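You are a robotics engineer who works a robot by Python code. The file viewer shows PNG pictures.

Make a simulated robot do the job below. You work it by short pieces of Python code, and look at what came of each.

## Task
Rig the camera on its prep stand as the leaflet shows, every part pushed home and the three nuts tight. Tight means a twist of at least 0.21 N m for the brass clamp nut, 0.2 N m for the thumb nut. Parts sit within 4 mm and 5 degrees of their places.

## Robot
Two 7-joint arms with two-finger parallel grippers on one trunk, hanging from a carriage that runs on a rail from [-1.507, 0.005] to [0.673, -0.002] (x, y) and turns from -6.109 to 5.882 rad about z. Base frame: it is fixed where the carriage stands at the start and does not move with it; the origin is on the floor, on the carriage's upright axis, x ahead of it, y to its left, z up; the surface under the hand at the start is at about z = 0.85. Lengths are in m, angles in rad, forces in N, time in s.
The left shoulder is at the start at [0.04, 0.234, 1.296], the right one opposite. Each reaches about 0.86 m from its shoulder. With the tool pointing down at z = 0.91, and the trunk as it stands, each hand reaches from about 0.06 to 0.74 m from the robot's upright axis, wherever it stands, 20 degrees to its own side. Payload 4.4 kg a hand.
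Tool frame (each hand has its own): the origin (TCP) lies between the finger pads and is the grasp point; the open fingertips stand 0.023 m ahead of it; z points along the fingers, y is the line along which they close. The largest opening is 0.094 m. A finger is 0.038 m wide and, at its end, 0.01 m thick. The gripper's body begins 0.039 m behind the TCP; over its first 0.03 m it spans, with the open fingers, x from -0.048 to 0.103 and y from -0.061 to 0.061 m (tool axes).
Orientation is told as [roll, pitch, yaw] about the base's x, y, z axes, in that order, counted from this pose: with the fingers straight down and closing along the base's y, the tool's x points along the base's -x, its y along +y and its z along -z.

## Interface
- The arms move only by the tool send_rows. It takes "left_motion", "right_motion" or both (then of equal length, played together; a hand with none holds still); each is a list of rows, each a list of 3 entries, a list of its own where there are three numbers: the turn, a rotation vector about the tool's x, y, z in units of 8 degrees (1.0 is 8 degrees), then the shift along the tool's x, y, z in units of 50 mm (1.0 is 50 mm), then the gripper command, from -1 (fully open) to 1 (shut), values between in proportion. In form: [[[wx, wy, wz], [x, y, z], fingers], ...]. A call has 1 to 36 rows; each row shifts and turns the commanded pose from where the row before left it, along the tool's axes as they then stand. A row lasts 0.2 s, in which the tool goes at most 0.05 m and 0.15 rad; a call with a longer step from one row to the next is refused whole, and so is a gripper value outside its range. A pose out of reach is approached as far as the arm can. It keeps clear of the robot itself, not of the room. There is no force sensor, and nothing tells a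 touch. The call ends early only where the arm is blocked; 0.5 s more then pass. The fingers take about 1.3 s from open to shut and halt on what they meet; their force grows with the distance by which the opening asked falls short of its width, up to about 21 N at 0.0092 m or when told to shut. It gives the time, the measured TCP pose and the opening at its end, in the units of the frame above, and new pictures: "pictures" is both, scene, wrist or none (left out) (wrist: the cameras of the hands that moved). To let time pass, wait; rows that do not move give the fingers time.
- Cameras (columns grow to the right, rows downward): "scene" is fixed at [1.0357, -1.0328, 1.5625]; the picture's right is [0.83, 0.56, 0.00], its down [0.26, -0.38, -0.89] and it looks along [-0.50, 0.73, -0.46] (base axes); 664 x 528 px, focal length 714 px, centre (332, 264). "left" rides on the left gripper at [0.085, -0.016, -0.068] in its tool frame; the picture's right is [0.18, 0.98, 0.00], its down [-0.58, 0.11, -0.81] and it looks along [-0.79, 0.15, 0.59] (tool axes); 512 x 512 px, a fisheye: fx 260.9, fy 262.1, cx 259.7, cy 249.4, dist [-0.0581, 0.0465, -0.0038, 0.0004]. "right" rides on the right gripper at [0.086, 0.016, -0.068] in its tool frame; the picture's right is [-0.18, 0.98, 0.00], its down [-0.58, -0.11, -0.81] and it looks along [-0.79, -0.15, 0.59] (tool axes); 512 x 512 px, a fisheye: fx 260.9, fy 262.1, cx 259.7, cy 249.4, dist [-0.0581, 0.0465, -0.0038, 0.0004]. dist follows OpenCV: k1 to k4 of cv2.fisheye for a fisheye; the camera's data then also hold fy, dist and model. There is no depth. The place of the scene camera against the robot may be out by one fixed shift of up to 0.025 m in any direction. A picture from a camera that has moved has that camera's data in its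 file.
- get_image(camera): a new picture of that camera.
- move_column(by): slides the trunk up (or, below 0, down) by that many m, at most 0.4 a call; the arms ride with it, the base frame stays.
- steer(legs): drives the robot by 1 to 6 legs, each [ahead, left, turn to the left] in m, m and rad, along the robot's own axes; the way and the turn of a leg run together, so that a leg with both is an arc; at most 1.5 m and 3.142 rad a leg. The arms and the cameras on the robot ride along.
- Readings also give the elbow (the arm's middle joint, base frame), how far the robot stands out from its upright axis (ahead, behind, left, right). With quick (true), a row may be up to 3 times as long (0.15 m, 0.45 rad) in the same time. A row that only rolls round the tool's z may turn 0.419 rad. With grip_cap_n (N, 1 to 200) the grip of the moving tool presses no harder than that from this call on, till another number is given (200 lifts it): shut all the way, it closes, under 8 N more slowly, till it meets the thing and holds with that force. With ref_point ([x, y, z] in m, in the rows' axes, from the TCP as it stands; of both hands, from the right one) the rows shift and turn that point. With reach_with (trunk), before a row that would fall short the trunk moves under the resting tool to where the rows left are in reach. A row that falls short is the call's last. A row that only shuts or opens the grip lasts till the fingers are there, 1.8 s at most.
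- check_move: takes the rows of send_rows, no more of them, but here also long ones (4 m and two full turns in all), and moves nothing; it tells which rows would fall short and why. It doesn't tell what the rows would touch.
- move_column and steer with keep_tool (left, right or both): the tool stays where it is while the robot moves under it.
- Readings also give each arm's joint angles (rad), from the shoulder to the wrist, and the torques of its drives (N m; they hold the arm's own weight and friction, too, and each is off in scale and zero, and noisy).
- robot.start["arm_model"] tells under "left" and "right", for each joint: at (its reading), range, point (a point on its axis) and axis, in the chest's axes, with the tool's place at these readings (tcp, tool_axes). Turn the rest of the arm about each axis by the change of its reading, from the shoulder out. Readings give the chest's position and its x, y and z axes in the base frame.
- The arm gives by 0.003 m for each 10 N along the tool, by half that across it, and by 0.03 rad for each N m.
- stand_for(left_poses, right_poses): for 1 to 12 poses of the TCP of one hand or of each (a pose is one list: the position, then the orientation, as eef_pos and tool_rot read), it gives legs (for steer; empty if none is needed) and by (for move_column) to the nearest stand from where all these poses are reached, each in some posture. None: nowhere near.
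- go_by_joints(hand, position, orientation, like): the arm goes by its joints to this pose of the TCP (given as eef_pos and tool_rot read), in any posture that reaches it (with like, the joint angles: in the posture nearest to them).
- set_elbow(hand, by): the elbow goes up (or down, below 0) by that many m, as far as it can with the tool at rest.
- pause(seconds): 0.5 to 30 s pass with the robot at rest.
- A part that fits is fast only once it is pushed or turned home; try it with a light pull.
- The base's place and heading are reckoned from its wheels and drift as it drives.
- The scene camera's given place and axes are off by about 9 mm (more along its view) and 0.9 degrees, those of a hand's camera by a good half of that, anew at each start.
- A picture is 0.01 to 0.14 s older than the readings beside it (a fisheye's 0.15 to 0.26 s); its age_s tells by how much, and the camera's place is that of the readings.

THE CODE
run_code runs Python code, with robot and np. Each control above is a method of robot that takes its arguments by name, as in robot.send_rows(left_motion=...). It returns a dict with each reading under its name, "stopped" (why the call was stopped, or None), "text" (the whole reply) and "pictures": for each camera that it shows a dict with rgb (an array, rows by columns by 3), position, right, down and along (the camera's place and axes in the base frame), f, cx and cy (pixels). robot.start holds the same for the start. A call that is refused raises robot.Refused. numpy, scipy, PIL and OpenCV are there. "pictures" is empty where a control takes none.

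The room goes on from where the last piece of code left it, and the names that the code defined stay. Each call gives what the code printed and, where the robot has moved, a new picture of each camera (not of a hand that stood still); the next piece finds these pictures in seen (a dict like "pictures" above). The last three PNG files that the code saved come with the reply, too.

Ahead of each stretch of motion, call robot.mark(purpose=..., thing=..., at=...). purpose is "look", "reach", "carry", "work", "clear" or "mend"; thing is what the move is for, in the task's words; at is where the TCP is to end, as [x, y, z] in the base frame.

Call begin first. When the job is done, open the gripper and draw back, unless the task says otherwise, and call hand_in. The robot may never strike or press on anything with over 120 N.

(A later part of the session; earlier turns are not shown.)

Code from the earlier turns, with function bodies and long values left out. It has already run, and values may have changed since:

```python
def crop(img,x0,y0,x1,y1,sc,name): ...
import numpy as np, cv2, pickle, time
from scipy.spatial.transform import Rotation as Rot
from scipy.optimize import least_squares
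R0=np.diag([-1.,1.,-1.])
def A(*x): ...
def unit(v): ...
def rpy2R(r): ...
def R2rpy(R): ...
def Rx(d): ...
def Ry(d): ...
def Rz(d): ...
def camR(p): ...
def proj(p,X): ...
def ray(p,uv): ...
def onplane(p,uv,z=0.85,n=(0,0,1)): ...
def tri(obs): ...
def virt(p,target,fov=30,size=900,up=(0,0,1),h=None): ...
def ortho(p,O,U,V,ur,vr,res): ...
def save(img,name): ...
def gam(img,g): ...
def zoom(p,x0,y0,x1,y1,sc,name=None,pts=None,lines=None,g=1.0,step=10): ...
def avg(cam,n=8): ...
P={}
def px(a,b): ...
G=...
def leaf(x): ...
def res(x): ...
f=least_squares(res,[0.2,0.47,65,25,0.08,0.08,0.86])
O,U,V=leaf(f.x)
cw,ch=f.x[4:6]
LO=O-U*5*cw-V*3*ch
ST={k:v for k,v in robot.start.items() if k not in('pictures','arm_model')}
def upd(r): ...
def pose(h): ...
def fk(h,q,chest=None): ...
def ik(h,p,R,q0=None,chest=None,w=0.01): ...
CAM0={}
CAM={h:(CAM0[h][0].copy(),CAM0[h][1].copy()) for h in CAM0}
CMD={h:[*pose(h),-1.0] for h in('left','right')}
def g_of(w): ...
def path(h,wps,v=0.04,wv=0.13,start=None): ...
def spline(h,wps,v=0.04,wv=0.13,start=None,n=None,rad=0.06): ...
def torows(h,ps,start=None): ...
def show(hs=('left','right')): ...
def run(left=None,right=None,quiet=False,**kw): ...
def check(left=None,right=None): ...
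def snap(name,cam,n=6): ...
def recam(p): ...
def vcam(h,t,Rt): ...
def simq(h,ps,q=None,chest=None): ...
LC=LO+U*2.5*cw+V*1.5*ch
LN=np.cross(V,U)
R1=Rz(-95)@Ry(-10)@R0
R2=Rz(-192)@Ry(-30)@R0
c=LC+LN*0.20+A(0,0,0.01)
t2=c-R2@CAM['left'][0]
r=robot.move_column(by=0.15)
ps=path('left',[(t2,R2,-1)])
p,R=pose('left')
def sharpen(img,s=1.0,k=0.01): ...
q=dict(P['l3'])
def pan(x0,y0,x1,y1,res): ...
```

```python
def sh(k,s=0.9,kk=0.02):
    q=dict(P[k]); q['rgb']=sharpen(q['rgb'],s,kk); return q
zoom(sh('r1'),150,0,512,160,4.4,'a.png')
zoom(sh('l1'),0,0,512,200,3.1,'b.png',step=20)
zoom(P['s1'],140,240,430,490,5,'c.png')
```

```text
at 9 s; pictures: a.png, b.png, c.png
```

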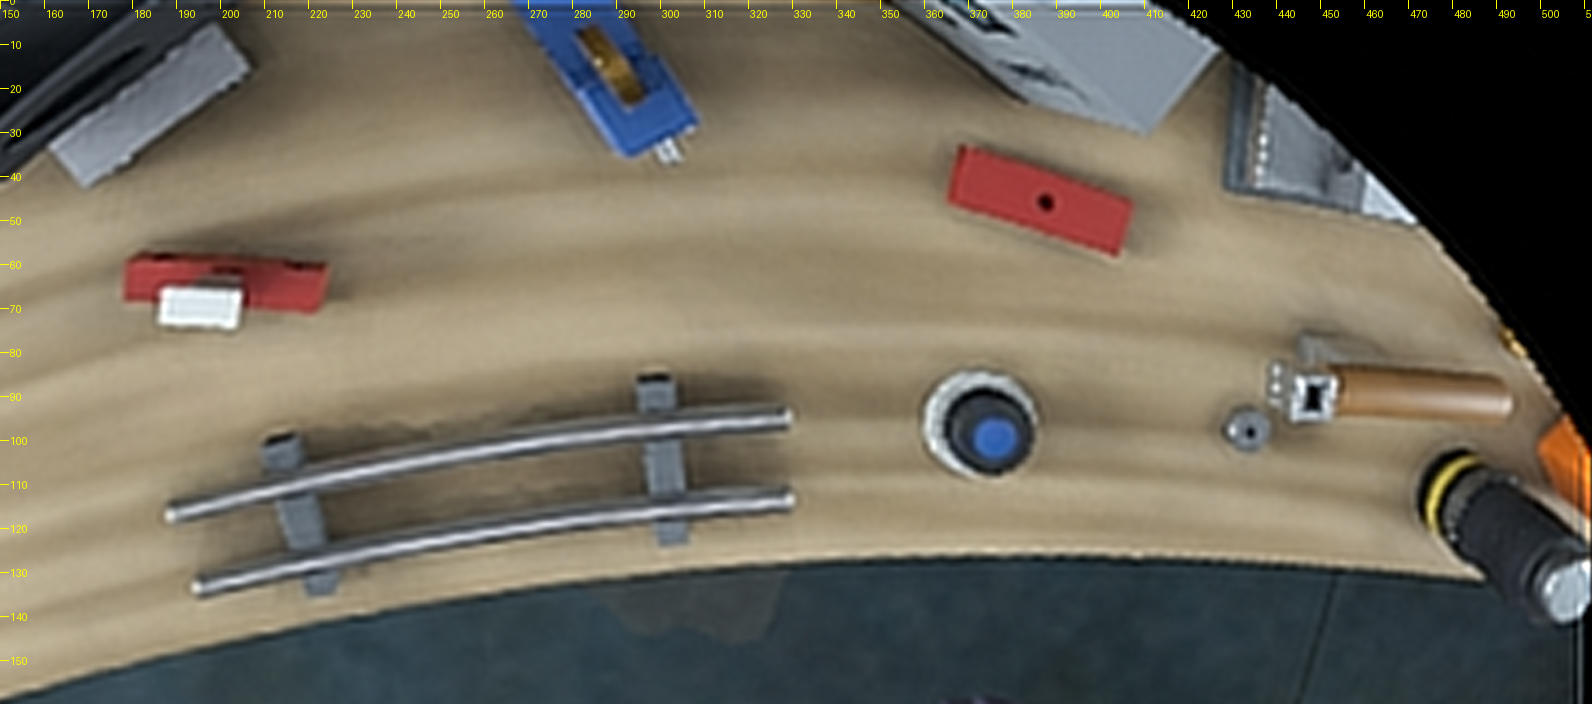

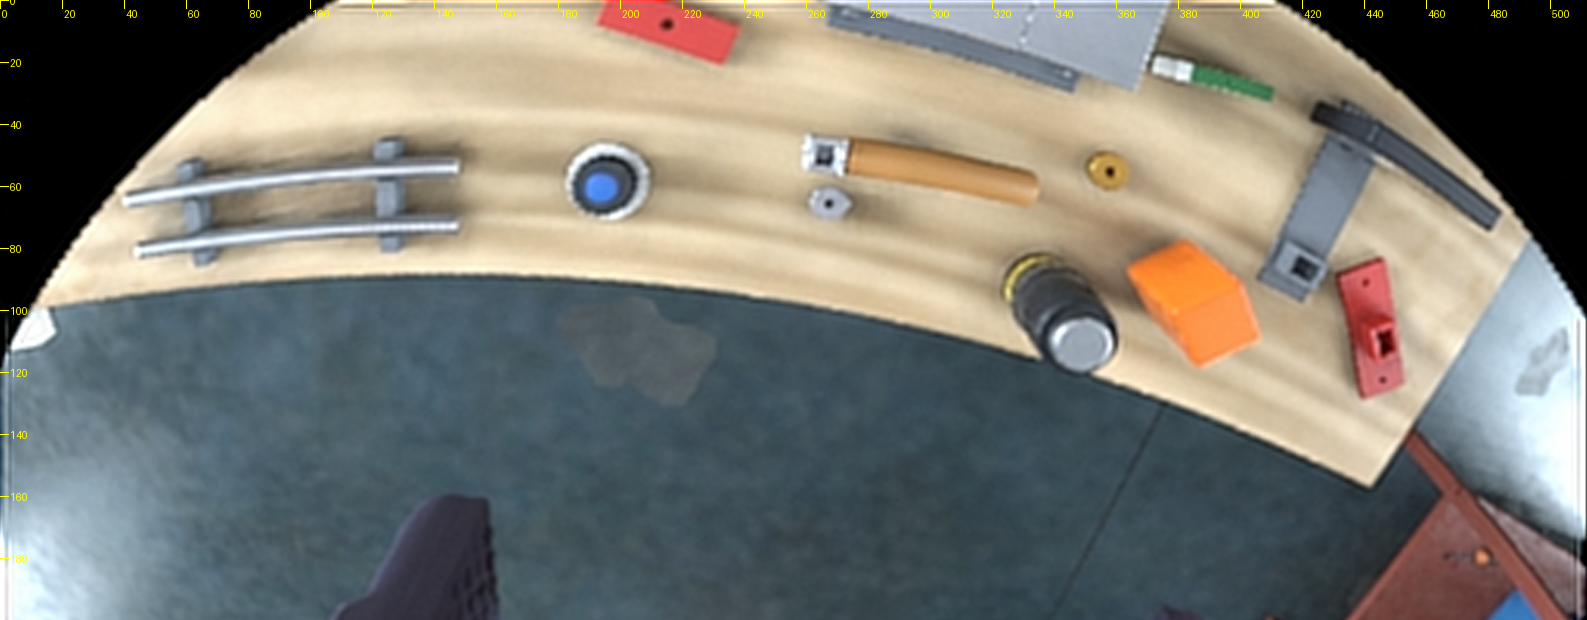

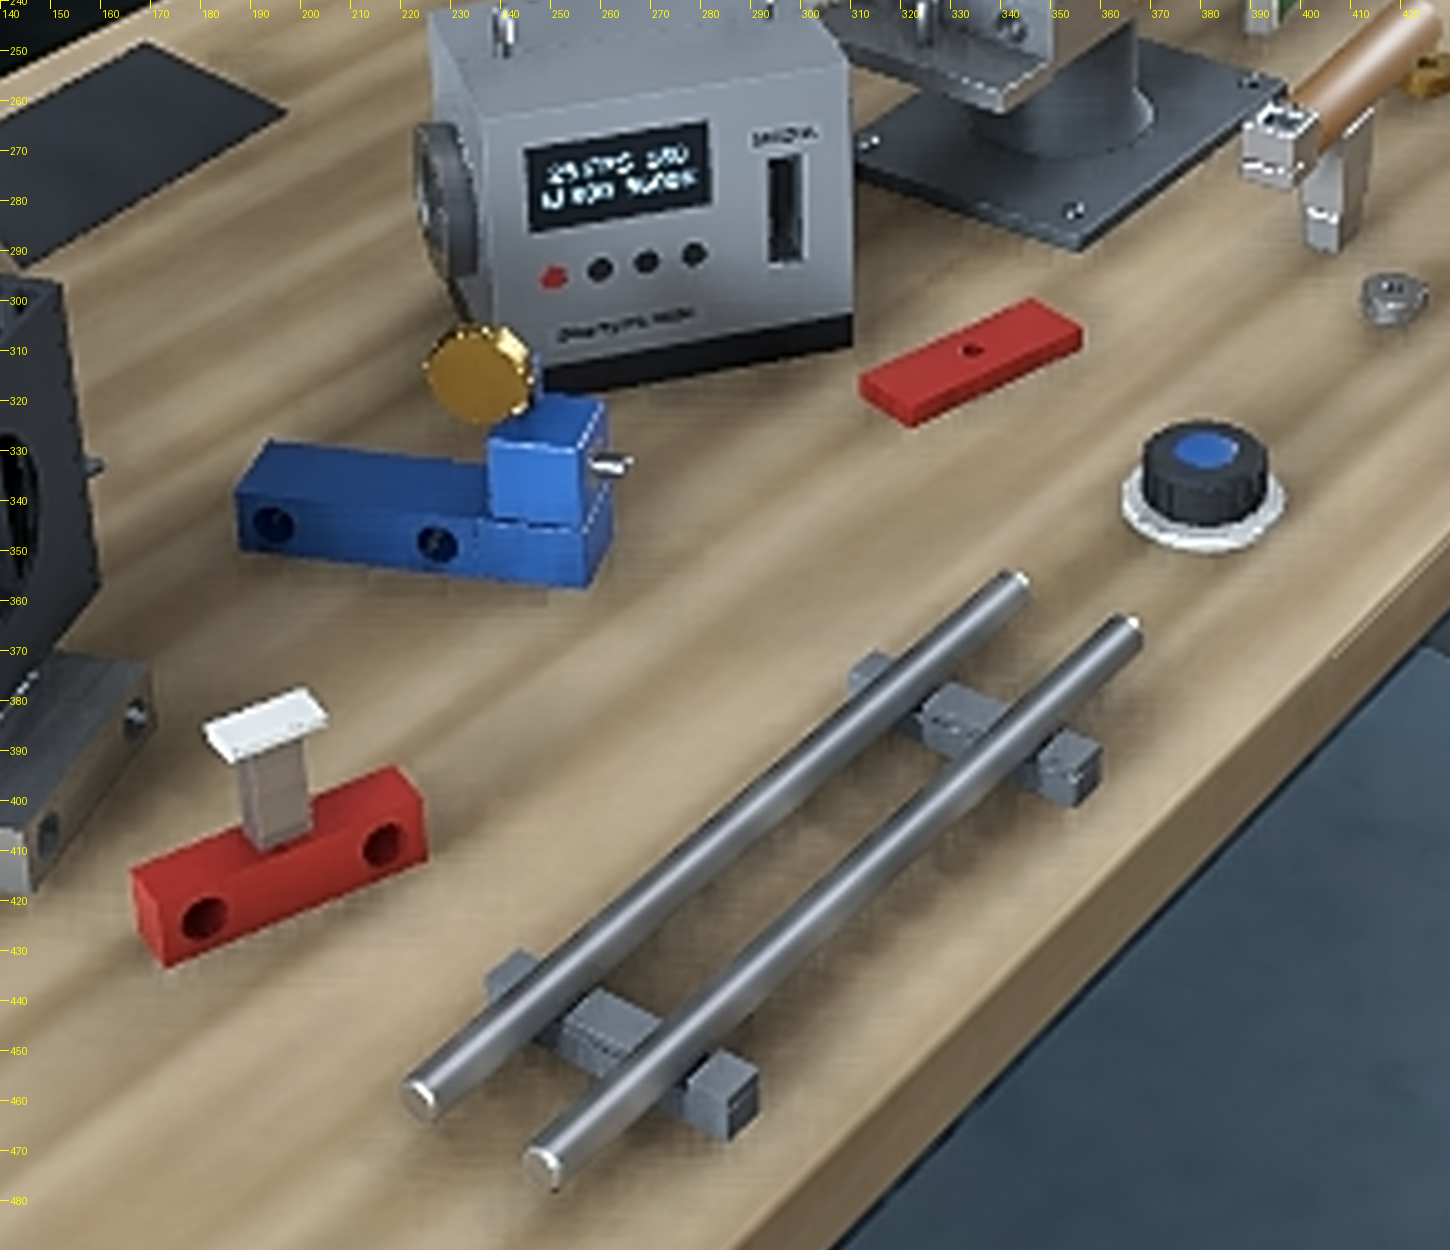

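```python
lib3 = r'''
SC0=(robot.start['pictures']['scene']['position'].copy(),camR(robot.start['pictures']['scene']))
NOM={'left':A(0.085,-0.016,-0.068),'right':A(0.086,0.016,-0.068)}
for h in NOM: CAM0[h]=(NOM[h],CAM0[h][1])
CAL={'left':np.zeros(6),'right':np.zeros(6),'scene':np.zeros(6)}
def toolpose(p):
    """mean of the two noisy readings that come with a picture"""
    h=p['cam']; Rt=p['nom'][1]@CAM0[h][1].T; t=p['nom'][0]-Rt@CAM0[h][0]
    if 'st' in p:
        t2=np.array(p['st'][h+'_eef_pos']); Rb=rpy2R(p['st'][h+'_tool_rot'])
        if np.linalg.norm(t2-t)<0.005:
            t=(t+t2)/2; Rt=Rot.from_rotvec(Rot.from_matrix(Rb@Rt.T).as_rotvec()/2).as_matrix()@Rt
    return t,Rt
def rv2R(v): return cv2.Rodrigues(np.asarray(v,float))[0]
def camfor(p,cal,d=None):
    q={k:p[k] for k in('f','cx','cy','fy','dist','model','rgb') if k in p}
    if p['cam']=='scene':
        q['position']=SC0[0]+cal[:3]; M=SC0[1]@rv2R(cal[3:6])
    else:
        t,Rt=p['tool']; c=CAM0[p['cam']]
        if d is not None: t=t+d[:3]; Rt=rv2R(d[3:])@Rt
        q['position']=t+Rt@(c[0]+cal[:3]); M=Rt@c[1]@rv2R(cal[3:6])
    q['right'],q['down'],q['along']=M.T; q['M']=M
    return q
def camR(p):
    if 'M' in p: return p['M']
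    M=np.array([p['right'],p['down'],p['along']],float).T
    u,_,vt=np.linalg.svd(M); return u@vt
def recam(p):
    p.update(camfor(p,CAL[p['cam']],p.get('d')))
def snap(name,cam,n=6):
    p=avg(cam,n); p['cam']=cam; p['st']=dict(ST)
    if cam!='scene':
        p['nom']=(p['position'].copy(),camR(p)); p['tool']=toolpose(p); p['cmd']=list(CMD[cam])
    recam(p); P[name]=p; return p
def tool(k):
    p=P[k]; t,Rt=p['tool']; d=p.get('d',np.zeros(6)); return t+d[:3],rv2R(d[3:])@Rt
def vcam(h,t,Rt):
    p={k:v for k,v in robot.start['pictures'][h].items()}; p['cam']=h; p['tool']=(np.asarray(t,float),Rt); recam(p); return p
def T(**o):
    X,r=tri([(P[k],uv) for k,uv in o.items()]); return X,np.round(r,1)
'''
open('lib3.py','w').write(lib3); exec(lib3)
P['s0']['cam']='scene'
for k in('l0','r0'): P[k]['st']=robot.start
for k,p in P.items():
    if p['cam']!='scene': p['tool']=toolpose(p)
    recam(p)
# leaflet grid in l3 from the rectified picture (made with the nominal camera)
qq=dict(P['l3']); qq.pop('M'); qq['position']=qq['nom'][0]; qq['right'],qq['down'],qq['along']=qq['nom'][1].T
def l3px(a,b): return tuple(proj(qq,LO+U*(-0.02+a*0.0003)+V*(-0.05+b*0.0003)))
G3={(1,0):(455,162),(2,0):(704,163),(1,1):(445,431),(2,1):(699,433),(4,1):(1209,437),(0,2):(184,707),(1,2):(437,708),(2,2):(695,710),(3,2):(953,713),(4,2):(1212,716),(0,3):(175,990),(1,3):(434,991)}
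OBS={
'knob':dict(s1=(381,330),l0=(174,80),l1=(193.5,60.3),l2=(348.7,137.3),r0=(405.7,132.3),r1=(376.1,99.3)),
'clamp':dict(s1=(334.5,310),l0=(200,9.7),l1=(215.2,7.7),l2=(274.7,105),r0=(425.3,64.3),r1=(387.7,45.9)),
'nut1':dict(s1=(418.7,297.5),l0=(269.5,85),l1=(267.4,65.5),l2=(380.5,45.7),r0=(471,129),r1=(434,98.2)),
'hsock':dict(s1=(397,263.7),l0=(268.3,67),l1=(266,50.3),l2=(356.5,65),r0=(494.5,126.5),r1=(448.6,90.2)),
'brass':dict(s1=(425.3,252.5),l0=(385.2,74),l1=(358,55.5)),
'lens':dict(s1=(472.8,224.5),l0=(374,151),l1=(349,110)),
'sup':dict(s1=(193.2,384.5),r0=(171.8,96.3),r1=(195.3,69.5)),
'plateR':dict(s1=(393.8,212),l0=(407,44.3),l1=(367,28.7)),
'baseR':dict(s1=(397,256),l0=(372.5,40.3),l1=(347,29.7)),
'rodA0':dict(s1=(224,459.4),r0=(168.7,153),r1=(188,117.2)),
'rodB0':dict(s1=(248.6,473.2),r0=(177.7,172.7),r1=(193.9,133.6)),
'rodA1':dict(l0=(117,72.3),l1=(148,53.5),r0=(349.3,125.3),r1=(329.8,95.2)),
'rodB1':dict(l0=(118.5,96.3),l1=(147.6,72.6),r0=(349,148.3),r1=(330.5,113.2)),
'plateF':dict(s1=(350.2,239.2),l2=(259.7,71)),
'plateF2':dict(s1=(310,228.5),l2=(153.7,70.5)),
'flag1':dict(s1=(197.5,262.5),l2=(60.3,106.3)),
'flag2':dict(s1=(169.3,248),l2=(34.5,128)),
'flag3':dict(s1=(144.5,293.7),l2=(92.3,165.7)),
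'mbase':dict(s1=(169.5,372.7),r0=(186.5,20.3),r1=(207,15.4)),
}
def bundle(OBS,extra=None,x0e=[],sig=0.5,verbose=True):
    names=list(OBS); pics=sorted({k for o in OBS.values() for k in o if P[k]['cam']!='scene'}|set(getattr(extra,'pics',[])))
    X0=[tri([(P[k],uv) for k,uv in OBS[n].items()])[0] for n in names]
    x0=np.concatenate([CAL['left'],CAL['right'],CAL['scene'],np.zeros(6*len(pics)),np.ravel(X0),x0e])
    allp=pics+['s1']
    def un(x):
        cal=dict(left=x[:6],right=x[6:12],scene=x[12:18]); d={k:x[18+6*i:24+6*i] for i,k in enumerate(pics)}
        n0=18+6*len(pics); return cal,d,x[n0:n0+3*len(names)].reshape(-1,3),x[n0+3*len(names):]
    by={k:([i for i,n in enumerate(names) if k in OBS[n]],np.array([OBS[n][k] for n in names if k in OBS[n]])) for k in allp}
    def f(x):
        cal,d,X,e=un(x); C={k:camfor(P[k],cal[P[k]['cam']],d.get(k)) for k in allp}
        r=[((proj(C[k],X[i])-uv)/sig).ravel() for k,(i,uv) in by.items() if len(i)]
        r+=[cal[h]/A(.003,.003,.003,.006,.006,.006) for h in('left','right')]+[cal['scene']/A(.015,.015,.015,.01,.01,.01)]
        r+=[d[k]/A(.0005,.0005,.0005,.0012,.0012,.0012) for k in pics]
        if extra: r.append(extra(C,e,cal))
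        return np.concatenate(r)
    s=least_squares(f,x0,loss='soft_l1',f_scale=2.0,x_scale='jac'); cal,d,X,e=un(s.x)
    sd=np.sqrt(np.diag(np.linalg.pinv(s.jac.T@s.jac)))
    for i,h in enumerate(cal): CAL[h]=cal[h].copy(); print(h,np.round(cal[h]*1000,1),'+-',np.round(sd[6*i:6*i+6]*1000,1))
    for k in pics: P[k]['d']=d[k].copy()
    for p in P.values(): recam(p)
    if verbose:
        for n,Xn in zip(names,X): print(n,Xn,{k:tuple(np.round(proj(P[k],Xn)-uv,1).tolist()) for k,uv in OBS[n].items()})
    print('rms',np.sqrt(np.mean(s.fun**2)))
    return dict(zip(names,X)),e
def exl(C,e,cal):
    O,U_,V_=leaf(e); g=lambda G:np.array([O+U_*(c-5)*e[4]+V_*(rw-3)*e[5] for c,rw in G])
    return np.concatenate([(proj(C['s1'],g(G))-np.array(list(G.values()))).ravel()/0.7,(proj(C['l3'],g(G3))-G3p).ravel()/0.5])
exl.pics=['l3']; G3p=np.array([l3px(*v) for v in G3.values()])
XP,LE=bundle(OBS,exl,f.x); print(LE)
```

```text
left [ -3.6  -0.5   4.7 -10.7   1.4  -4.2] +- [1.5 1.  2.9 3.4 3.7 1.9]
right [ 1.  -3.4 -5.8  1.3  1.4 -6.6] +- [2.  2.4 3.1 3.8 3.8 3.6]
scene [-6.3 12.5  7.4  1.1  4.8 -1.3] +- [5.1 6.1 5.8 3.  2.9 3.2]
knob [ 0.5019 -0.0777  0.8751] {'s1': (0.4, 0.0), 'l0': (0.3, -0.3), 'l1': (0.3, 0.1), 'l2': (0.0, 0.7), 'r0': (-0.1, -0.4), 'r1': (-0.1, 0.0)}
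clamp [ 0.3822 -0.0492  0.8615] {'s1': (0.1, 0.0), 'l0': (-0.2, -0.2), 'l1': (-0.3, 0.1), 'l2': (0.1, -0.2), 'r0': (0.1, -0.0), 'r1': (0.1, -0.1)}
nut1 [0.4956 0.0783 0.865 ] {'s1': (0.2, 0.0), 'l0': (0.1, -0.2), 'l1': (0.0, -0.1), 'l2': (-0.2, 0.0), 'r0': (-0.2, 0.6), 'r1': (0.1, -0.1)}
hsock [0.4494 0.0647 0.9323] {'s1': (-0.5, -0.1), 'l0': (-0.1, 0.6), 'l1': (-0.0, -0.3), 'l2': (0.0, -0.2), 'r0': (-0.0, -0.1), 'r1': (-0.1, 0.2)}
brass [0.4151 0.2606 0.8654] {'s1': (0.1, -0.0), 'l0': (-0.0, 0.1), 'l1': (0.0, -0.3)}
lens [0.523  0.2464 0.9657] {'s1': (-0.4, 0.1), 'l0': (0.1, -0.3), 'l1': (-0.1, 1.0)}
sup [ 0.379  -0.4222  0.9178] {'s1': (0.3, 0.0), 'r0': (-0.3, -0.0), 'r1': (0.1, -0.1)}
plateR [0.3518 0.2224 0.9604] {'s1': (-0.2, -0.0), 'l0': (-0.1, -0.0), 'l1': (0.2, 0.2)}
baseR [0.3677 0.2189 0.8605] {'s1': (0.2, 0.0), 'l0': (0.3, 0.0), 'l1': (-0.4, -0.2)}
rodA0 [ 0.4886 -0.4827  0.8747] {'s1': (-0.4, 0.0), 'r0': (0.4, 0.2), 'r1': (0.1, 0.0)}
rodB0 [ 0.5334 -0.4835  0.8742] {'s1': (-0.4, 0.0), 'r0': (0.3, 0.0), 'r1': (0.2, 0.3)}
rodA1 [ 0.4878 -0.1813  0.8754] {'l0': (0.1, 0.4), 'l1': (-0.1, 0.1), 'r0': (0.2, 0.0), 'r1': (-0.3, -0.8)}
rodB1 [ 0.5325 -0.1816  0.8764] {'l0': (0.1, -0.2), 'l1': (0.0, -0.3), 'r0': (-0.0, 0.4), 'r1': (-0.1, 0.1)}
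plateF [0.3538 0.0501 0.964 ] {'s1': (0.8, 0.2), 'l2': (-0.3, 0.1)}
plateF2 [0.2549 0.0489 0.9625] {'s1': (-0.3, -0.2), 'l2': (0.1, -0.1)}
flag1 [ 0.0188 -0.0422  0.8544] {'s1': (-0.1, -0.2), 'l2': (0.1, -0.1)}
flag2 [-0.0424 -0.062   0.8798] {'s1': (0.1, 0.1), 'l2': (-0.1, 0.1)}
flag3 [ 0.0242 -0.2003  0.8533] {'s1': (-0.1, -0.2), 'l2': (0.2, -0.2)}
mbase [ 0.2855 -0.3834  0.8771] {'s1': (0.7, 0.1), 'r0': (-0.5, -0.4), 'r1': (0.0, 0.1)}
rms 0.5704321022767544
[ 0.21    0.4912 77.9426 29.5562  0.0801  0.0869  0.8635]
at 9 s; pictures: none, as the robot has not moved
```

```python
print(T(s1=(408,186),l1=(424,35)),T(s1=(436.5,171),l1=(482,70)))
O,U,V=leaf(LE); cw,ch=LE[4:6]; LO=O-U*5*cw-V*3*ch; LN=np.cross(V,U)
def LP(c,r): return LO+U*c*cw+V*r*ch
print(LP(4.5,2.5),LN,LP(4.5,0.5))
for tilt,yaw,dt,cr in((-25,-192,0.055,(4.3,1.75)),(-35,-192,0.052,(4.4,1.8)),(-35,-192,0.052,(4.5,1.6)),(-45,-192,0.05,(4.4,1.7))):
    R3=Rz(yaw)@Ry(tilt)@R0; t3=LP(*cr)+LN*dt
    v=vcam('left',t3,R3); tips=[t3+R3@A(a,b,0.023) for a in(-.019,.019) for b in(-.057,.057)]
    body=[t3+R3@A(a,b,c) for a in(-.048,.115) for b in(-.061,.061) for c in(-0.039,)]
    print(tilt,'tcp',t3,'cam',v['position'],'dist',np.linalg.norm(v['position']-LP(4.5,2.5)).round(3),'tip clr',min((a-LO)@LN for a in tips).round(3),'body',min((a-LO)@LN for a in body).round(3),body[-1],body[-2])
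    print('   ',proj(v,[LP(3,2.5),LP(4,2.5),LP(5,2.5),LP(4.5,3),LP(4.5,2),LP(4.5,0.6)]).round().tolist())
    check(left=path('left',[(t3,R3,-1)]))
```

```text
(array([0.3201, 0.3236, 0.9781]), array([-4. ,  0.9,  0.4,  3.4])) (array([0.307 , 0.5056, 0.9564]), array([-1.9,  0.7,  0.2,  1.8]))
[0.1806 0.4565 0.9013] [ 0.8507 -0.1817  0.4933] [0.0968 0.4744 1.0525]
-25 tcp [0.1926 0.4376 0.9851] cam [0.2944 0.4328 1.0081] dist 0.158 tip clr 0.025 body 0.059 [0.298  0.3528 0.9719] [0.3234 0.4721 0.9719]
    [[410.0, 151.0], [308.0, 117.0], [175.0, 98.0], [254.0, 43.0], [230.0, 175.0], [211.0, 344.0]]
every row is in reach
-35 tcp [0.1939 0.4455 0.9799] cam [0.298  0.4402 0.985 ] dist 0.145 tip clr 0.023 body 0.067 [0.2952 0.3616 0.9459] [0.3206 0.4809 0.9459]
    [[431.0, 150.0], [329.0, 111.0], [185.0, 87.0], [273.0, 25.0], [245.0, 170.0], [223.0, 328.0]]
every row is in reach
-35 tcp [0.1871 0.4551 0.995 ] cam [0.2913 0.4498 1.0001] dist 0.149 tip clr 0.023 body 0.067 [0.2885 0.3712 0.961 ] [0.3138 0.4905 0.961 ]
    [[445.0, 130.0], [348.0, 87.0], [205.0, 58.0], [293.0, 2.0], [265.0, 143.0], [235.0, 313.0]]
every row is in reach
-45 tcp [0.188  0.4467 0.9864] cam [0.2914 0.4416 0.9736] dist 0.133 tip clr 0.023 body 0.075 [0.2818 0.3644 0.9327] [0.3072 0.4838 0.9327]
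    [[452.0, 131.0], [344.0, 82.0], [184.0, 53.0], [285.0, -17.0], [251.0, 142.0], [225.0, 299.0]]
every row is in reach
at 9 s; pictures: scene
```

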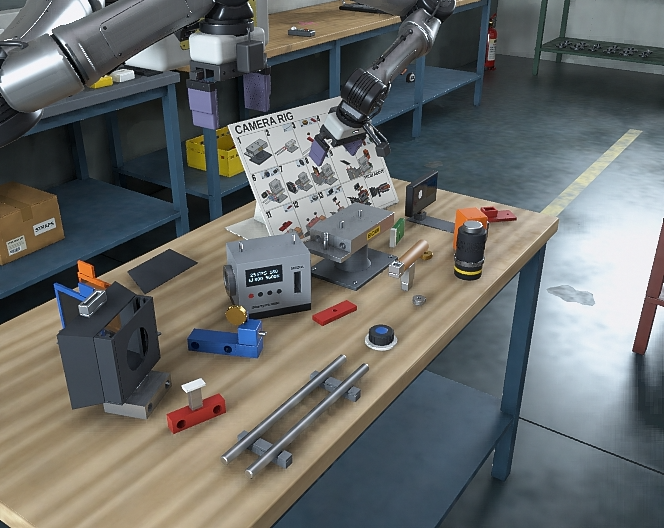

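```python
R3=Rz(-192)@Ry(-17)@R0; t3=LP(4.25,1.7)+LN*0.052
v=vcam('left',t3,R3); tips=[t3+R3@A(a,b,0.023) for a in(-.019,.019) for b in(-.057,.057)]
body=np.array([t3+R3@A(a,b,-0.039) for a in(-.048,.115) for b in(-.061,.061)])
print(t3,v['position'],[((a-LO)@LN).round(3) for a in tips],((body-LO)@LN),body)
robot.mark(purpose='look',thing='leaflet',at=[float(a) for a in t3])
tm=LP(3.6,1.1)+LN*0.075
ps=spline('left',[(tm,Rz(-192)@Ry(-22)@R0,-1),(t3,R3,-1)],v=0.035)
run(left=ps)
snap('l4','left',30)
q=sh('l4',0.9,0.006)
save(ortho(q,LO,U,V,(2.95*cw,5.1*cw),(1.95*ch,3.05*ch),0.00011),'a.png')
save(ortho(q,LO,U,V,(2.9*cw,5.1*cw),(-0.05*ch,2.05*ch),0.00015),'b.png')
```

```text
[0.1872 0.4346 0.9874] [0.2848 0.4307 1.0241] [np.float64(0.022), np.float64(0.022), np.float64(0.048), np.float64(0.048)] [0.0473 0.0474 0.1593 0.1594] [[0.1661 0.5015 1.0388]
 [0.1407 0.3821 1.0388]
 [0.3186 0.4691 0.9911]
 [0.2932 0.3497 0.9911]]
t 10.5 chest [-0.0002, -0.0007, 1.4456]
left pos [0.1872 0.4324 0.987 ] err mm [ 0.  -2.2 -0.4] deg [-0.04  0.32 -0.2 ] gap 0.0941 
   q [1.031, 1.405, -2.084, 2.091, 1.051, -1.005, -2.471] tau [6.25, 9.23, 7.24, 2.55, 0.16, -0.19, -0.06] elbow [0.1094, 0.599, 1.3861]
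at 11 s; pictures: scene, left, a.png, b.png
```

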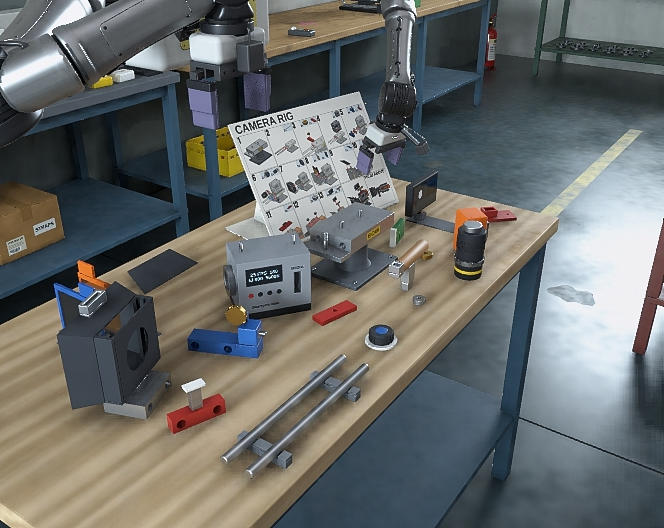

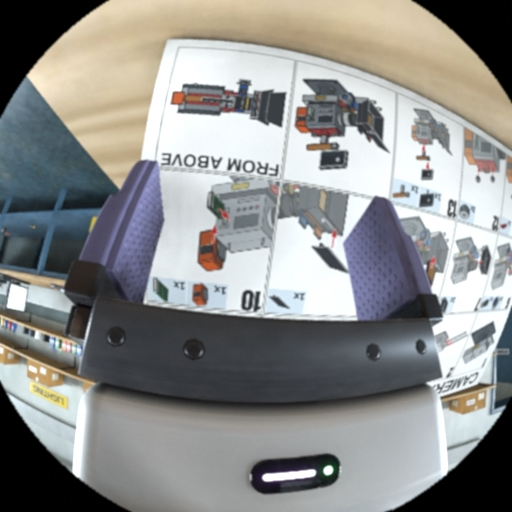

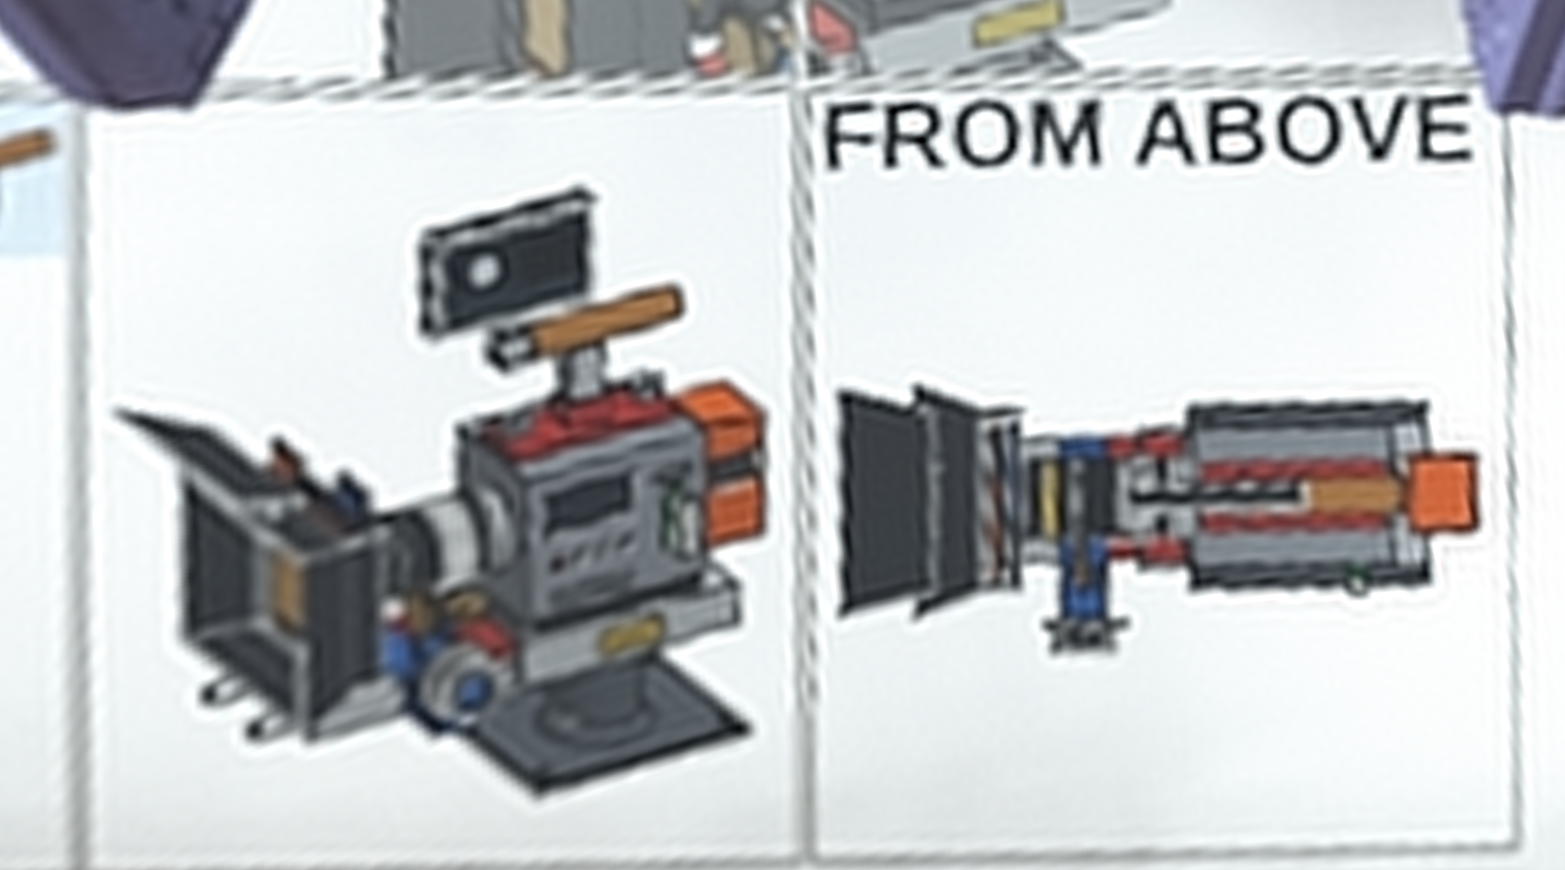

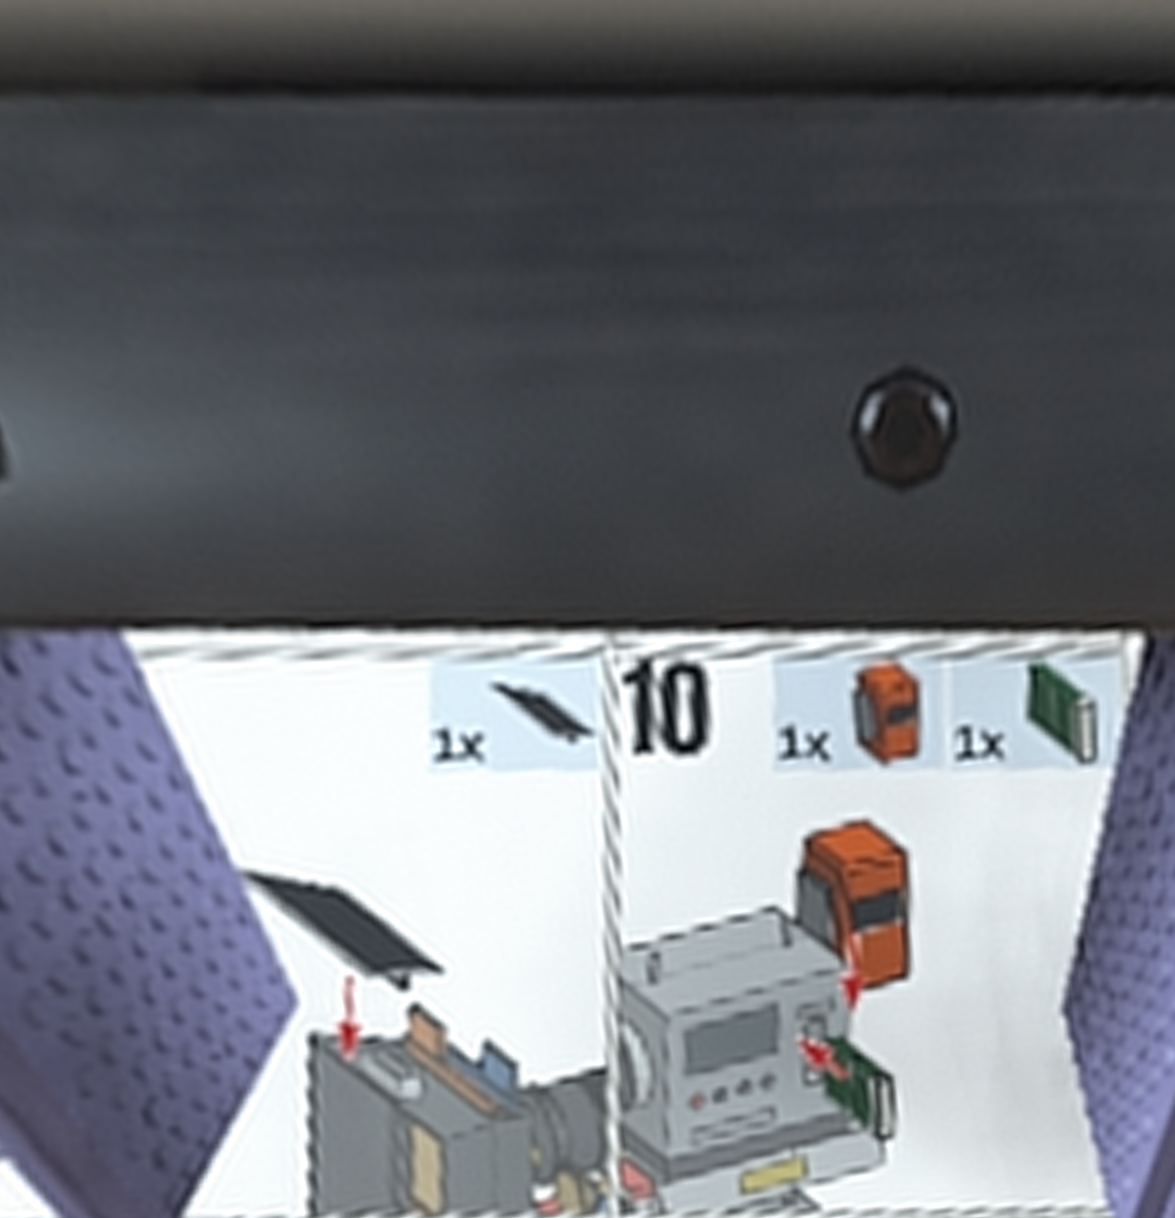

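```python
save(ortho(q,LO,U,V,(4.0*cw,5.0*cw),(2.38*ch,2.82*ch),0.00005),'a.png')
save(ortho(q,LO,U,V,(3.05*cw,4.0*cw),(2.15*ch,2.98*ch),0.00006),'b.png')
save(ortho(q,LO,U,V,(3.1*cw,4.75*cw),(1.0*ch,2.05*ch),0.00009),'c.png')
```

```text
at 11 s; pictures: a.png, b.png, c.png
```

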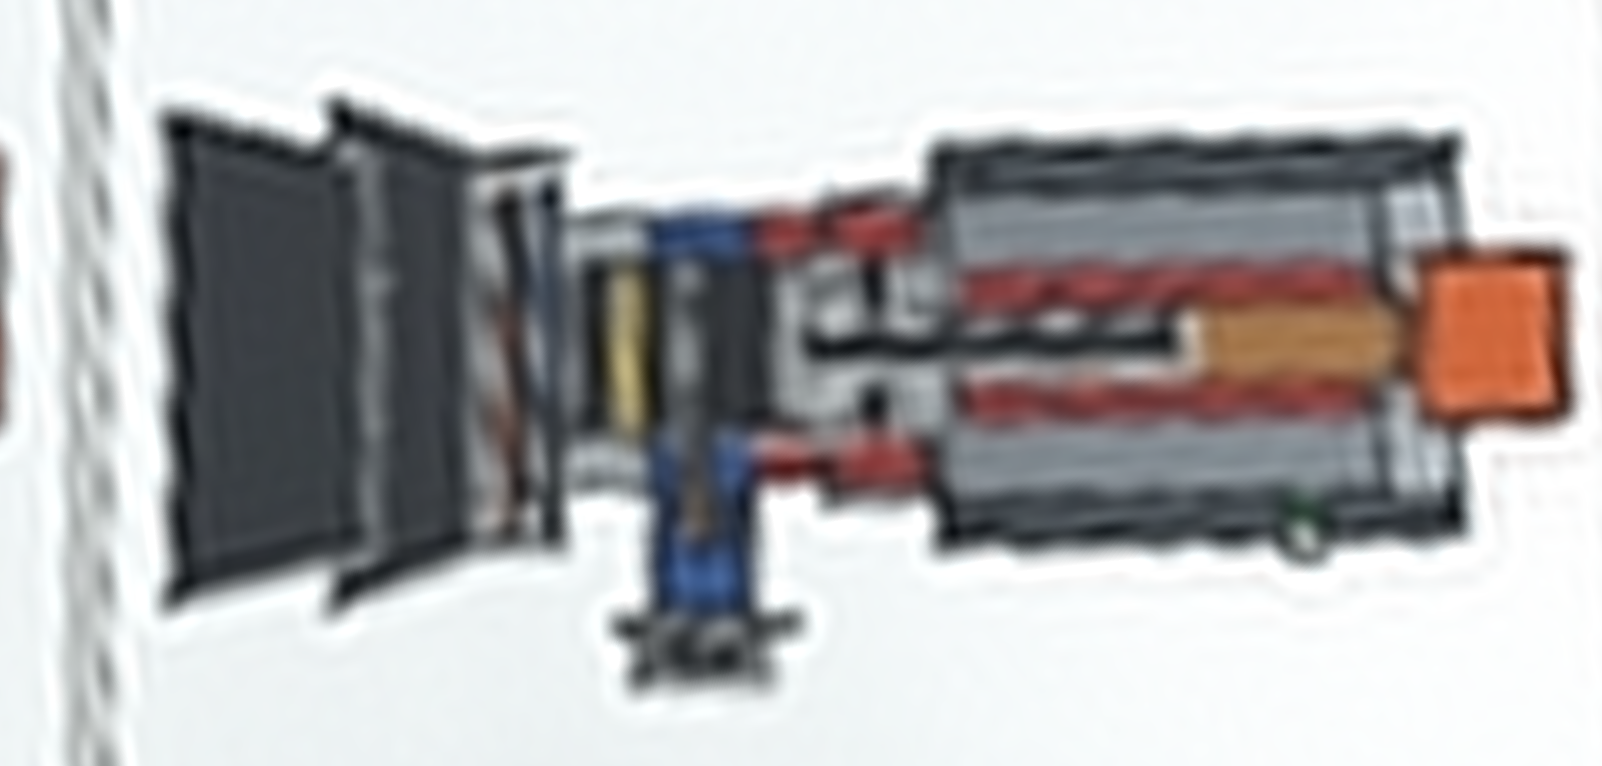

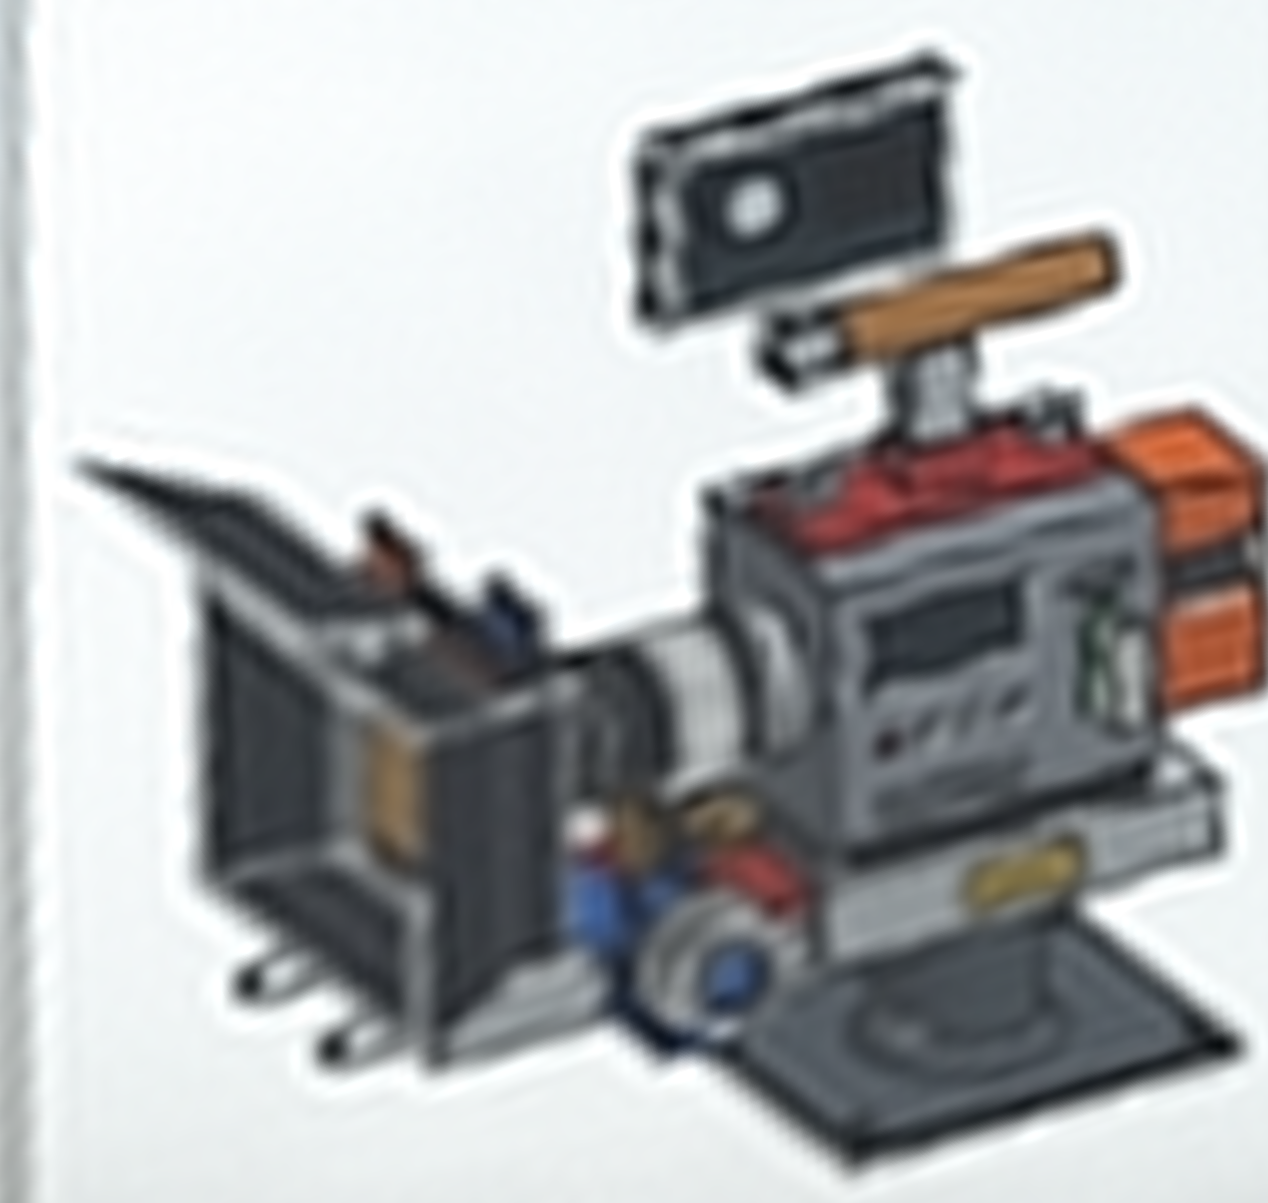

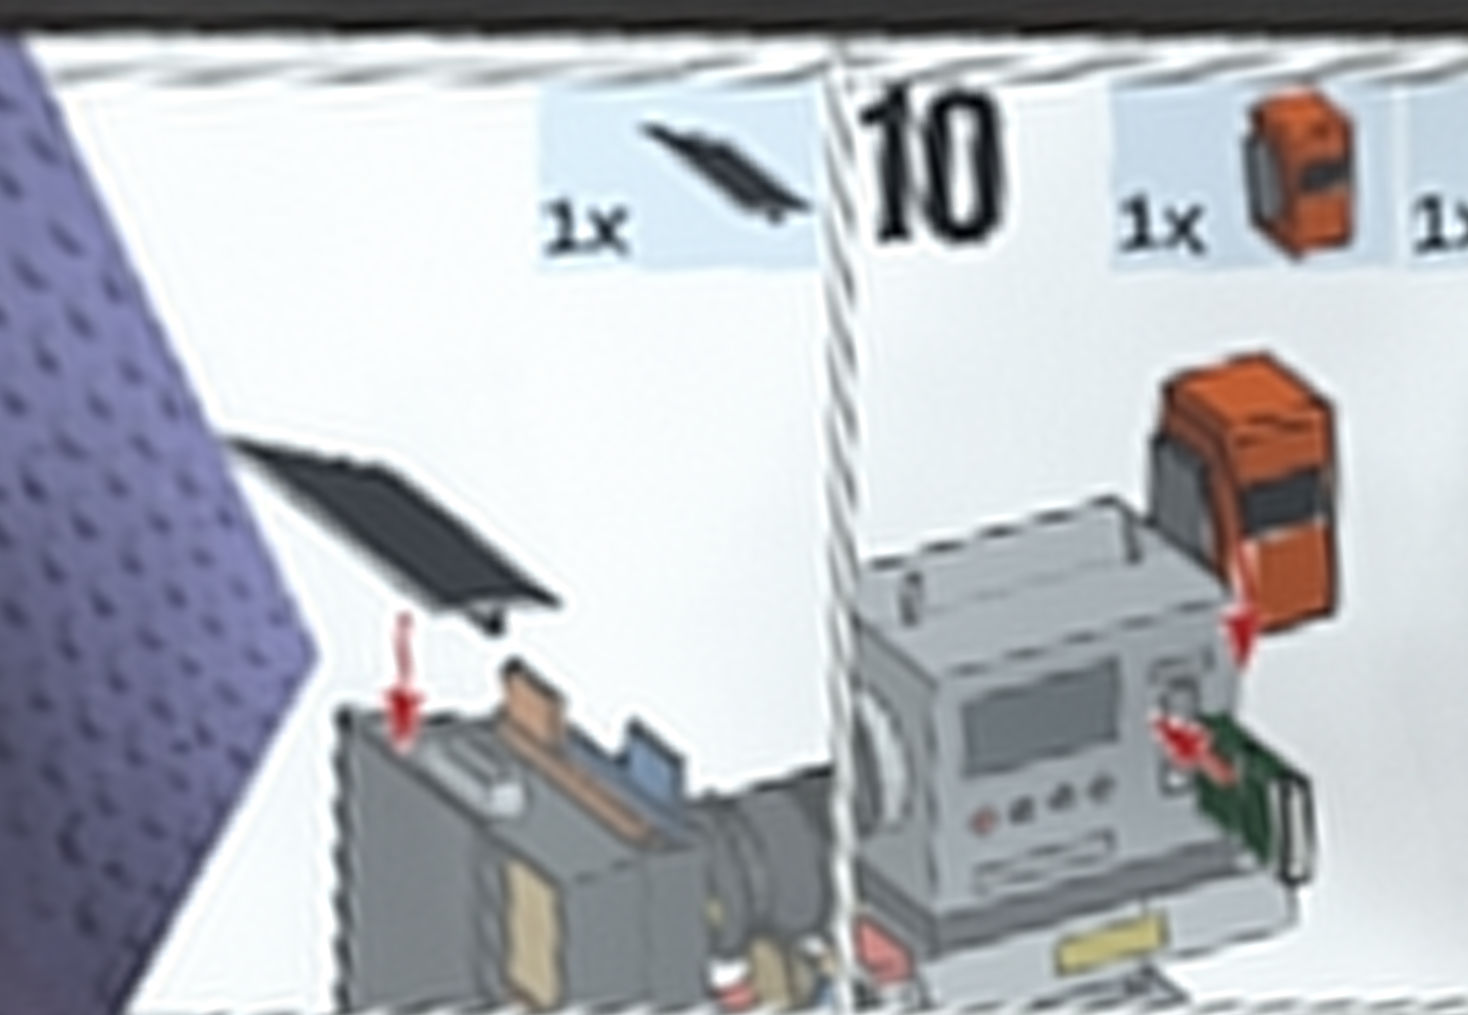

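```python
def gray(x): return cv2.cvtColor(x.astype(np.float32),cv2.COLOR_RGB2GRAY)
rs=0.0004; ur=(-0.02,0.42); vr=(-0.05,0.28)
I={k:ortho(P[k],LO,U,V,ur,vr,rs) for k in('l3','l4','s1')}
def Xl(a,b): return LO+U*(ur[0]+a*rs)+V*(vr[0]+b*rs)
def match(ref,img,a,b,w=28,s=22,bl=(0,0)):
    t=gray(ref); im=gray(img)
    if bl[0]: t=cv2.GaussianBlur(t,(0,0),bl[0])
    if bl[1]: im=cv2.GaussianBlur(im,(0,0),bl[1])
    t=t[b-w:b+w+1,a-w:a+w+1]; im=im[b-w-s:b+w+s+1,a-w-s:a+w+s+1]
    if im.shape!=(2*(w+s)+1,)*2: return None
    c=cv2.matchTemplate(im,t,cv2.TM_CCOEFF_NORMED); j,i=np.unravel_index(c.argmax(),c.shape)
    if not(0<i<2*s and 0<j<2*s): return None
    dx=(c[j,i-1]-c[j,i+1])/(2*(c[j,i-1]-2*c[j,i]+c[j,i+1])); dy=(c[j-1,i]-c[j+1,i])/(2*(c[j-1,i]-2*c[j,i]+c[j+1,i]))
    return a+i-s+dx,b+j-s+dy,c.max()
pts=cv2.goodFeaturesToTrack(cv2.GaussianBlur(gray(I['l3']),(0,0),2),150,0.02,45,blockSize=21)[:,0].astype(int)
LF={}
for a,b in pts:
    o={'l3':tuple(proj(P['l3'],Xl(a,b)))}
    m=match(I['l3'],I['l4'],a,b,bl=(0,1))
    if m and m[2]>0.93: o['l4']=tuple(proj(P['l4'],Xl(*m[:2])))
    m=match(I['l3'],I['s1'],a,b,w=34,bl=(2.5,1))
    if m and m[2]>0.88: o['s1']=tuple(proj(P['s1'],Xl(*m[:2])))
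    if len(o)>1: LF[(a,b)]=o
print(len(LF),sum('l4' in o for o in LF.values()),sum('s1' in o for o in LF.values()))
def exl2(C,e,cal):
    O,U_,V_=leaf(e); n=np.cross(V_,U_); r=[exl(C,e,cal)*0.5]
    for k in('l4','s1'):
        a=np.array([o['l3'] for o in LF.values() if k in o]); b=np.array([o[k] for o in LF.values() if k in o])
        r.append((proj(C[k],onplane(C['l3'],a,O@n,n))-b).ravel()/0.35)
    return np.concatenate(r)
exl2.pics=['l3','l4']
XP,LE=bundle(OBS,exl2,LE); print(LE)
zoom(P['s1'],210,190,410,330,8,'a.png',g=0.8)
zoom(sh('l2'),90,0,310,230,6,'b.png')
zoom(P['s1'],40,240,200,430,7,'c.png',g=0.6)
```

```text
110 61 98
left [-4.2 -1.4  0.9 -8.9  0.5 -2.5] +- [1.3 0.8 2.3 2.8 3.  1.8]
right [  3.3  -6.7 -10.2   1.7  -3.2  -4.8] +- [2.  2.6 2.8 3.9 3.8 3.6]
scene [-4.7 -0.3 19.4 -2.8  8.2  3.1] +- [4.2 4.9 4.5 2.4 2.3 2.6]
knob [ 0.5026 -0.0799  0.8744] {'s1': (0.5, 0.1), 'l0': (0.2, -0.3), 'l1': (0.1, 0.1), 'l2': (-0.1, 0.6), 'r0': (-0.0, -0.4), 'r1': (0.1, 0.1)}
clamp [ 0.3817 -0.0509  0.8608] {'s1': (0.1, 0.0), 'l0': (-0.1, -0.3), 'l1': (-0.4, 0.0), 'l2': (0.1, -0.3), 'r0': (0.0, 0.0), 'r1': (0.2, -0.0)}
nut1 [0.4969 0.0777 0.8638] {'s1': (0.3, -0.0), 'l0': (0.1, -0.1), 'l1': (-0.0, 0.0), 'l2': (-0.4, 0.0), 'r0': (-0.2, 0.5), 'r1': (0.2, -0.1)}
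hsock [0.4501 0.0639 0.9321] {'s1': (-0.6, -0.2), 'l0': (-0.1, 0.5), 'l1': (-0.1, -0.2), 'l2': (0.1, -0.2), 'r0': (-0.2, -0.2), 'r1': (0.0, 0.2)}
brass [0.416  0.2627 0.863 ] {'s1': (-0.0, -0.0), 'l0': (-0.1, 0.1), 'l1': (0.2, -0.1)}
lens [0.5254 0.2479 0.9648] {'s1': (-0.4, 0.1), 'l0': (0.1, -0.3), 'l1': (0.0, 1.2)}
sup [ 0.3763 -0.4275  0.9191] {'s1': (0.4, 0.0), 'r0': (-0.3, -0.1), 'r1': (-0.0, -0.2)}
plateR [0.352  0.224  0.9596] {'s1': (-0.4, -0.0), 'l0': (-0.2, 0.0), 'l1': (0.3, 0.3)}
baseR [0.3679 0.2205 0.8583] {'s1': (0.0, 0.0), 'l0': (0.2, 0.1), 'l1': (-0.3, -0.1)}
rodA0 [ 0.4866 -0.4892  0.8754] {'s1': (-0.3, 0.0), 'r0': (0.4, 0.2), 'r1': (-0.0, 0.0)}
rodB0 [ 0.5318 -0.4902  0.8749] {'s1': (-0.3, 0.0), 'r0': (0.3, -0.0), 'r1': (0.1, 0.3)}
rodA1 [ 0.4883 -0.1846  0.8739] {'l0': (0.2, 0.3), 'l1': (-0.3, 0.1), 'r0': (0.2, 0.0), 'r1': (-0.2, -0.7)}
rodB1 [ 0.5336 -0.1851  0.8748] {'l0': (0.2, -0.3), 'l1': (-0.2, -0.3), 'r0': (-0.1, 0.3), 'r1': (-0.0, 0.2)}
plateF [0.3531 0.0494 0.9643] {'s1': (0.5, 0.1), 'l2': (-0.2, 0.1)}
plateF2 [0.253  0.0485 0.9631] {'s1': (-0.7, -0.4), 'l2': (0.3, -0.2)}
flag1 [ 0.0146 -0.0427  0.854 ] {'s1': (-0.2, -0.2), 'l2': (0.2, -0.1)}
flag2 [-0.047  -0.0625  0.8798] {'s1': (0.1, 0.1), 'l2': (-0.1, 0.1)}
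flag3 [ 0.0195 -0.2023  0.8531] {'s1': (-0.0, -0.0), 'l2': (0.0, -0.0)}
mbase [ 0.2822 -0.388   0.8779] {'s1': (0.9, 0.1), 'r0': (-0.4, -0.4), 'r1': (-0.1, 0.0)}
rms 0.6541367081276538
[ 0.2095  0.4971 78.696  30.0796  0.0812  0.088   0.8624]
at 11 s; pictures: a.png, b.png, c.png
```

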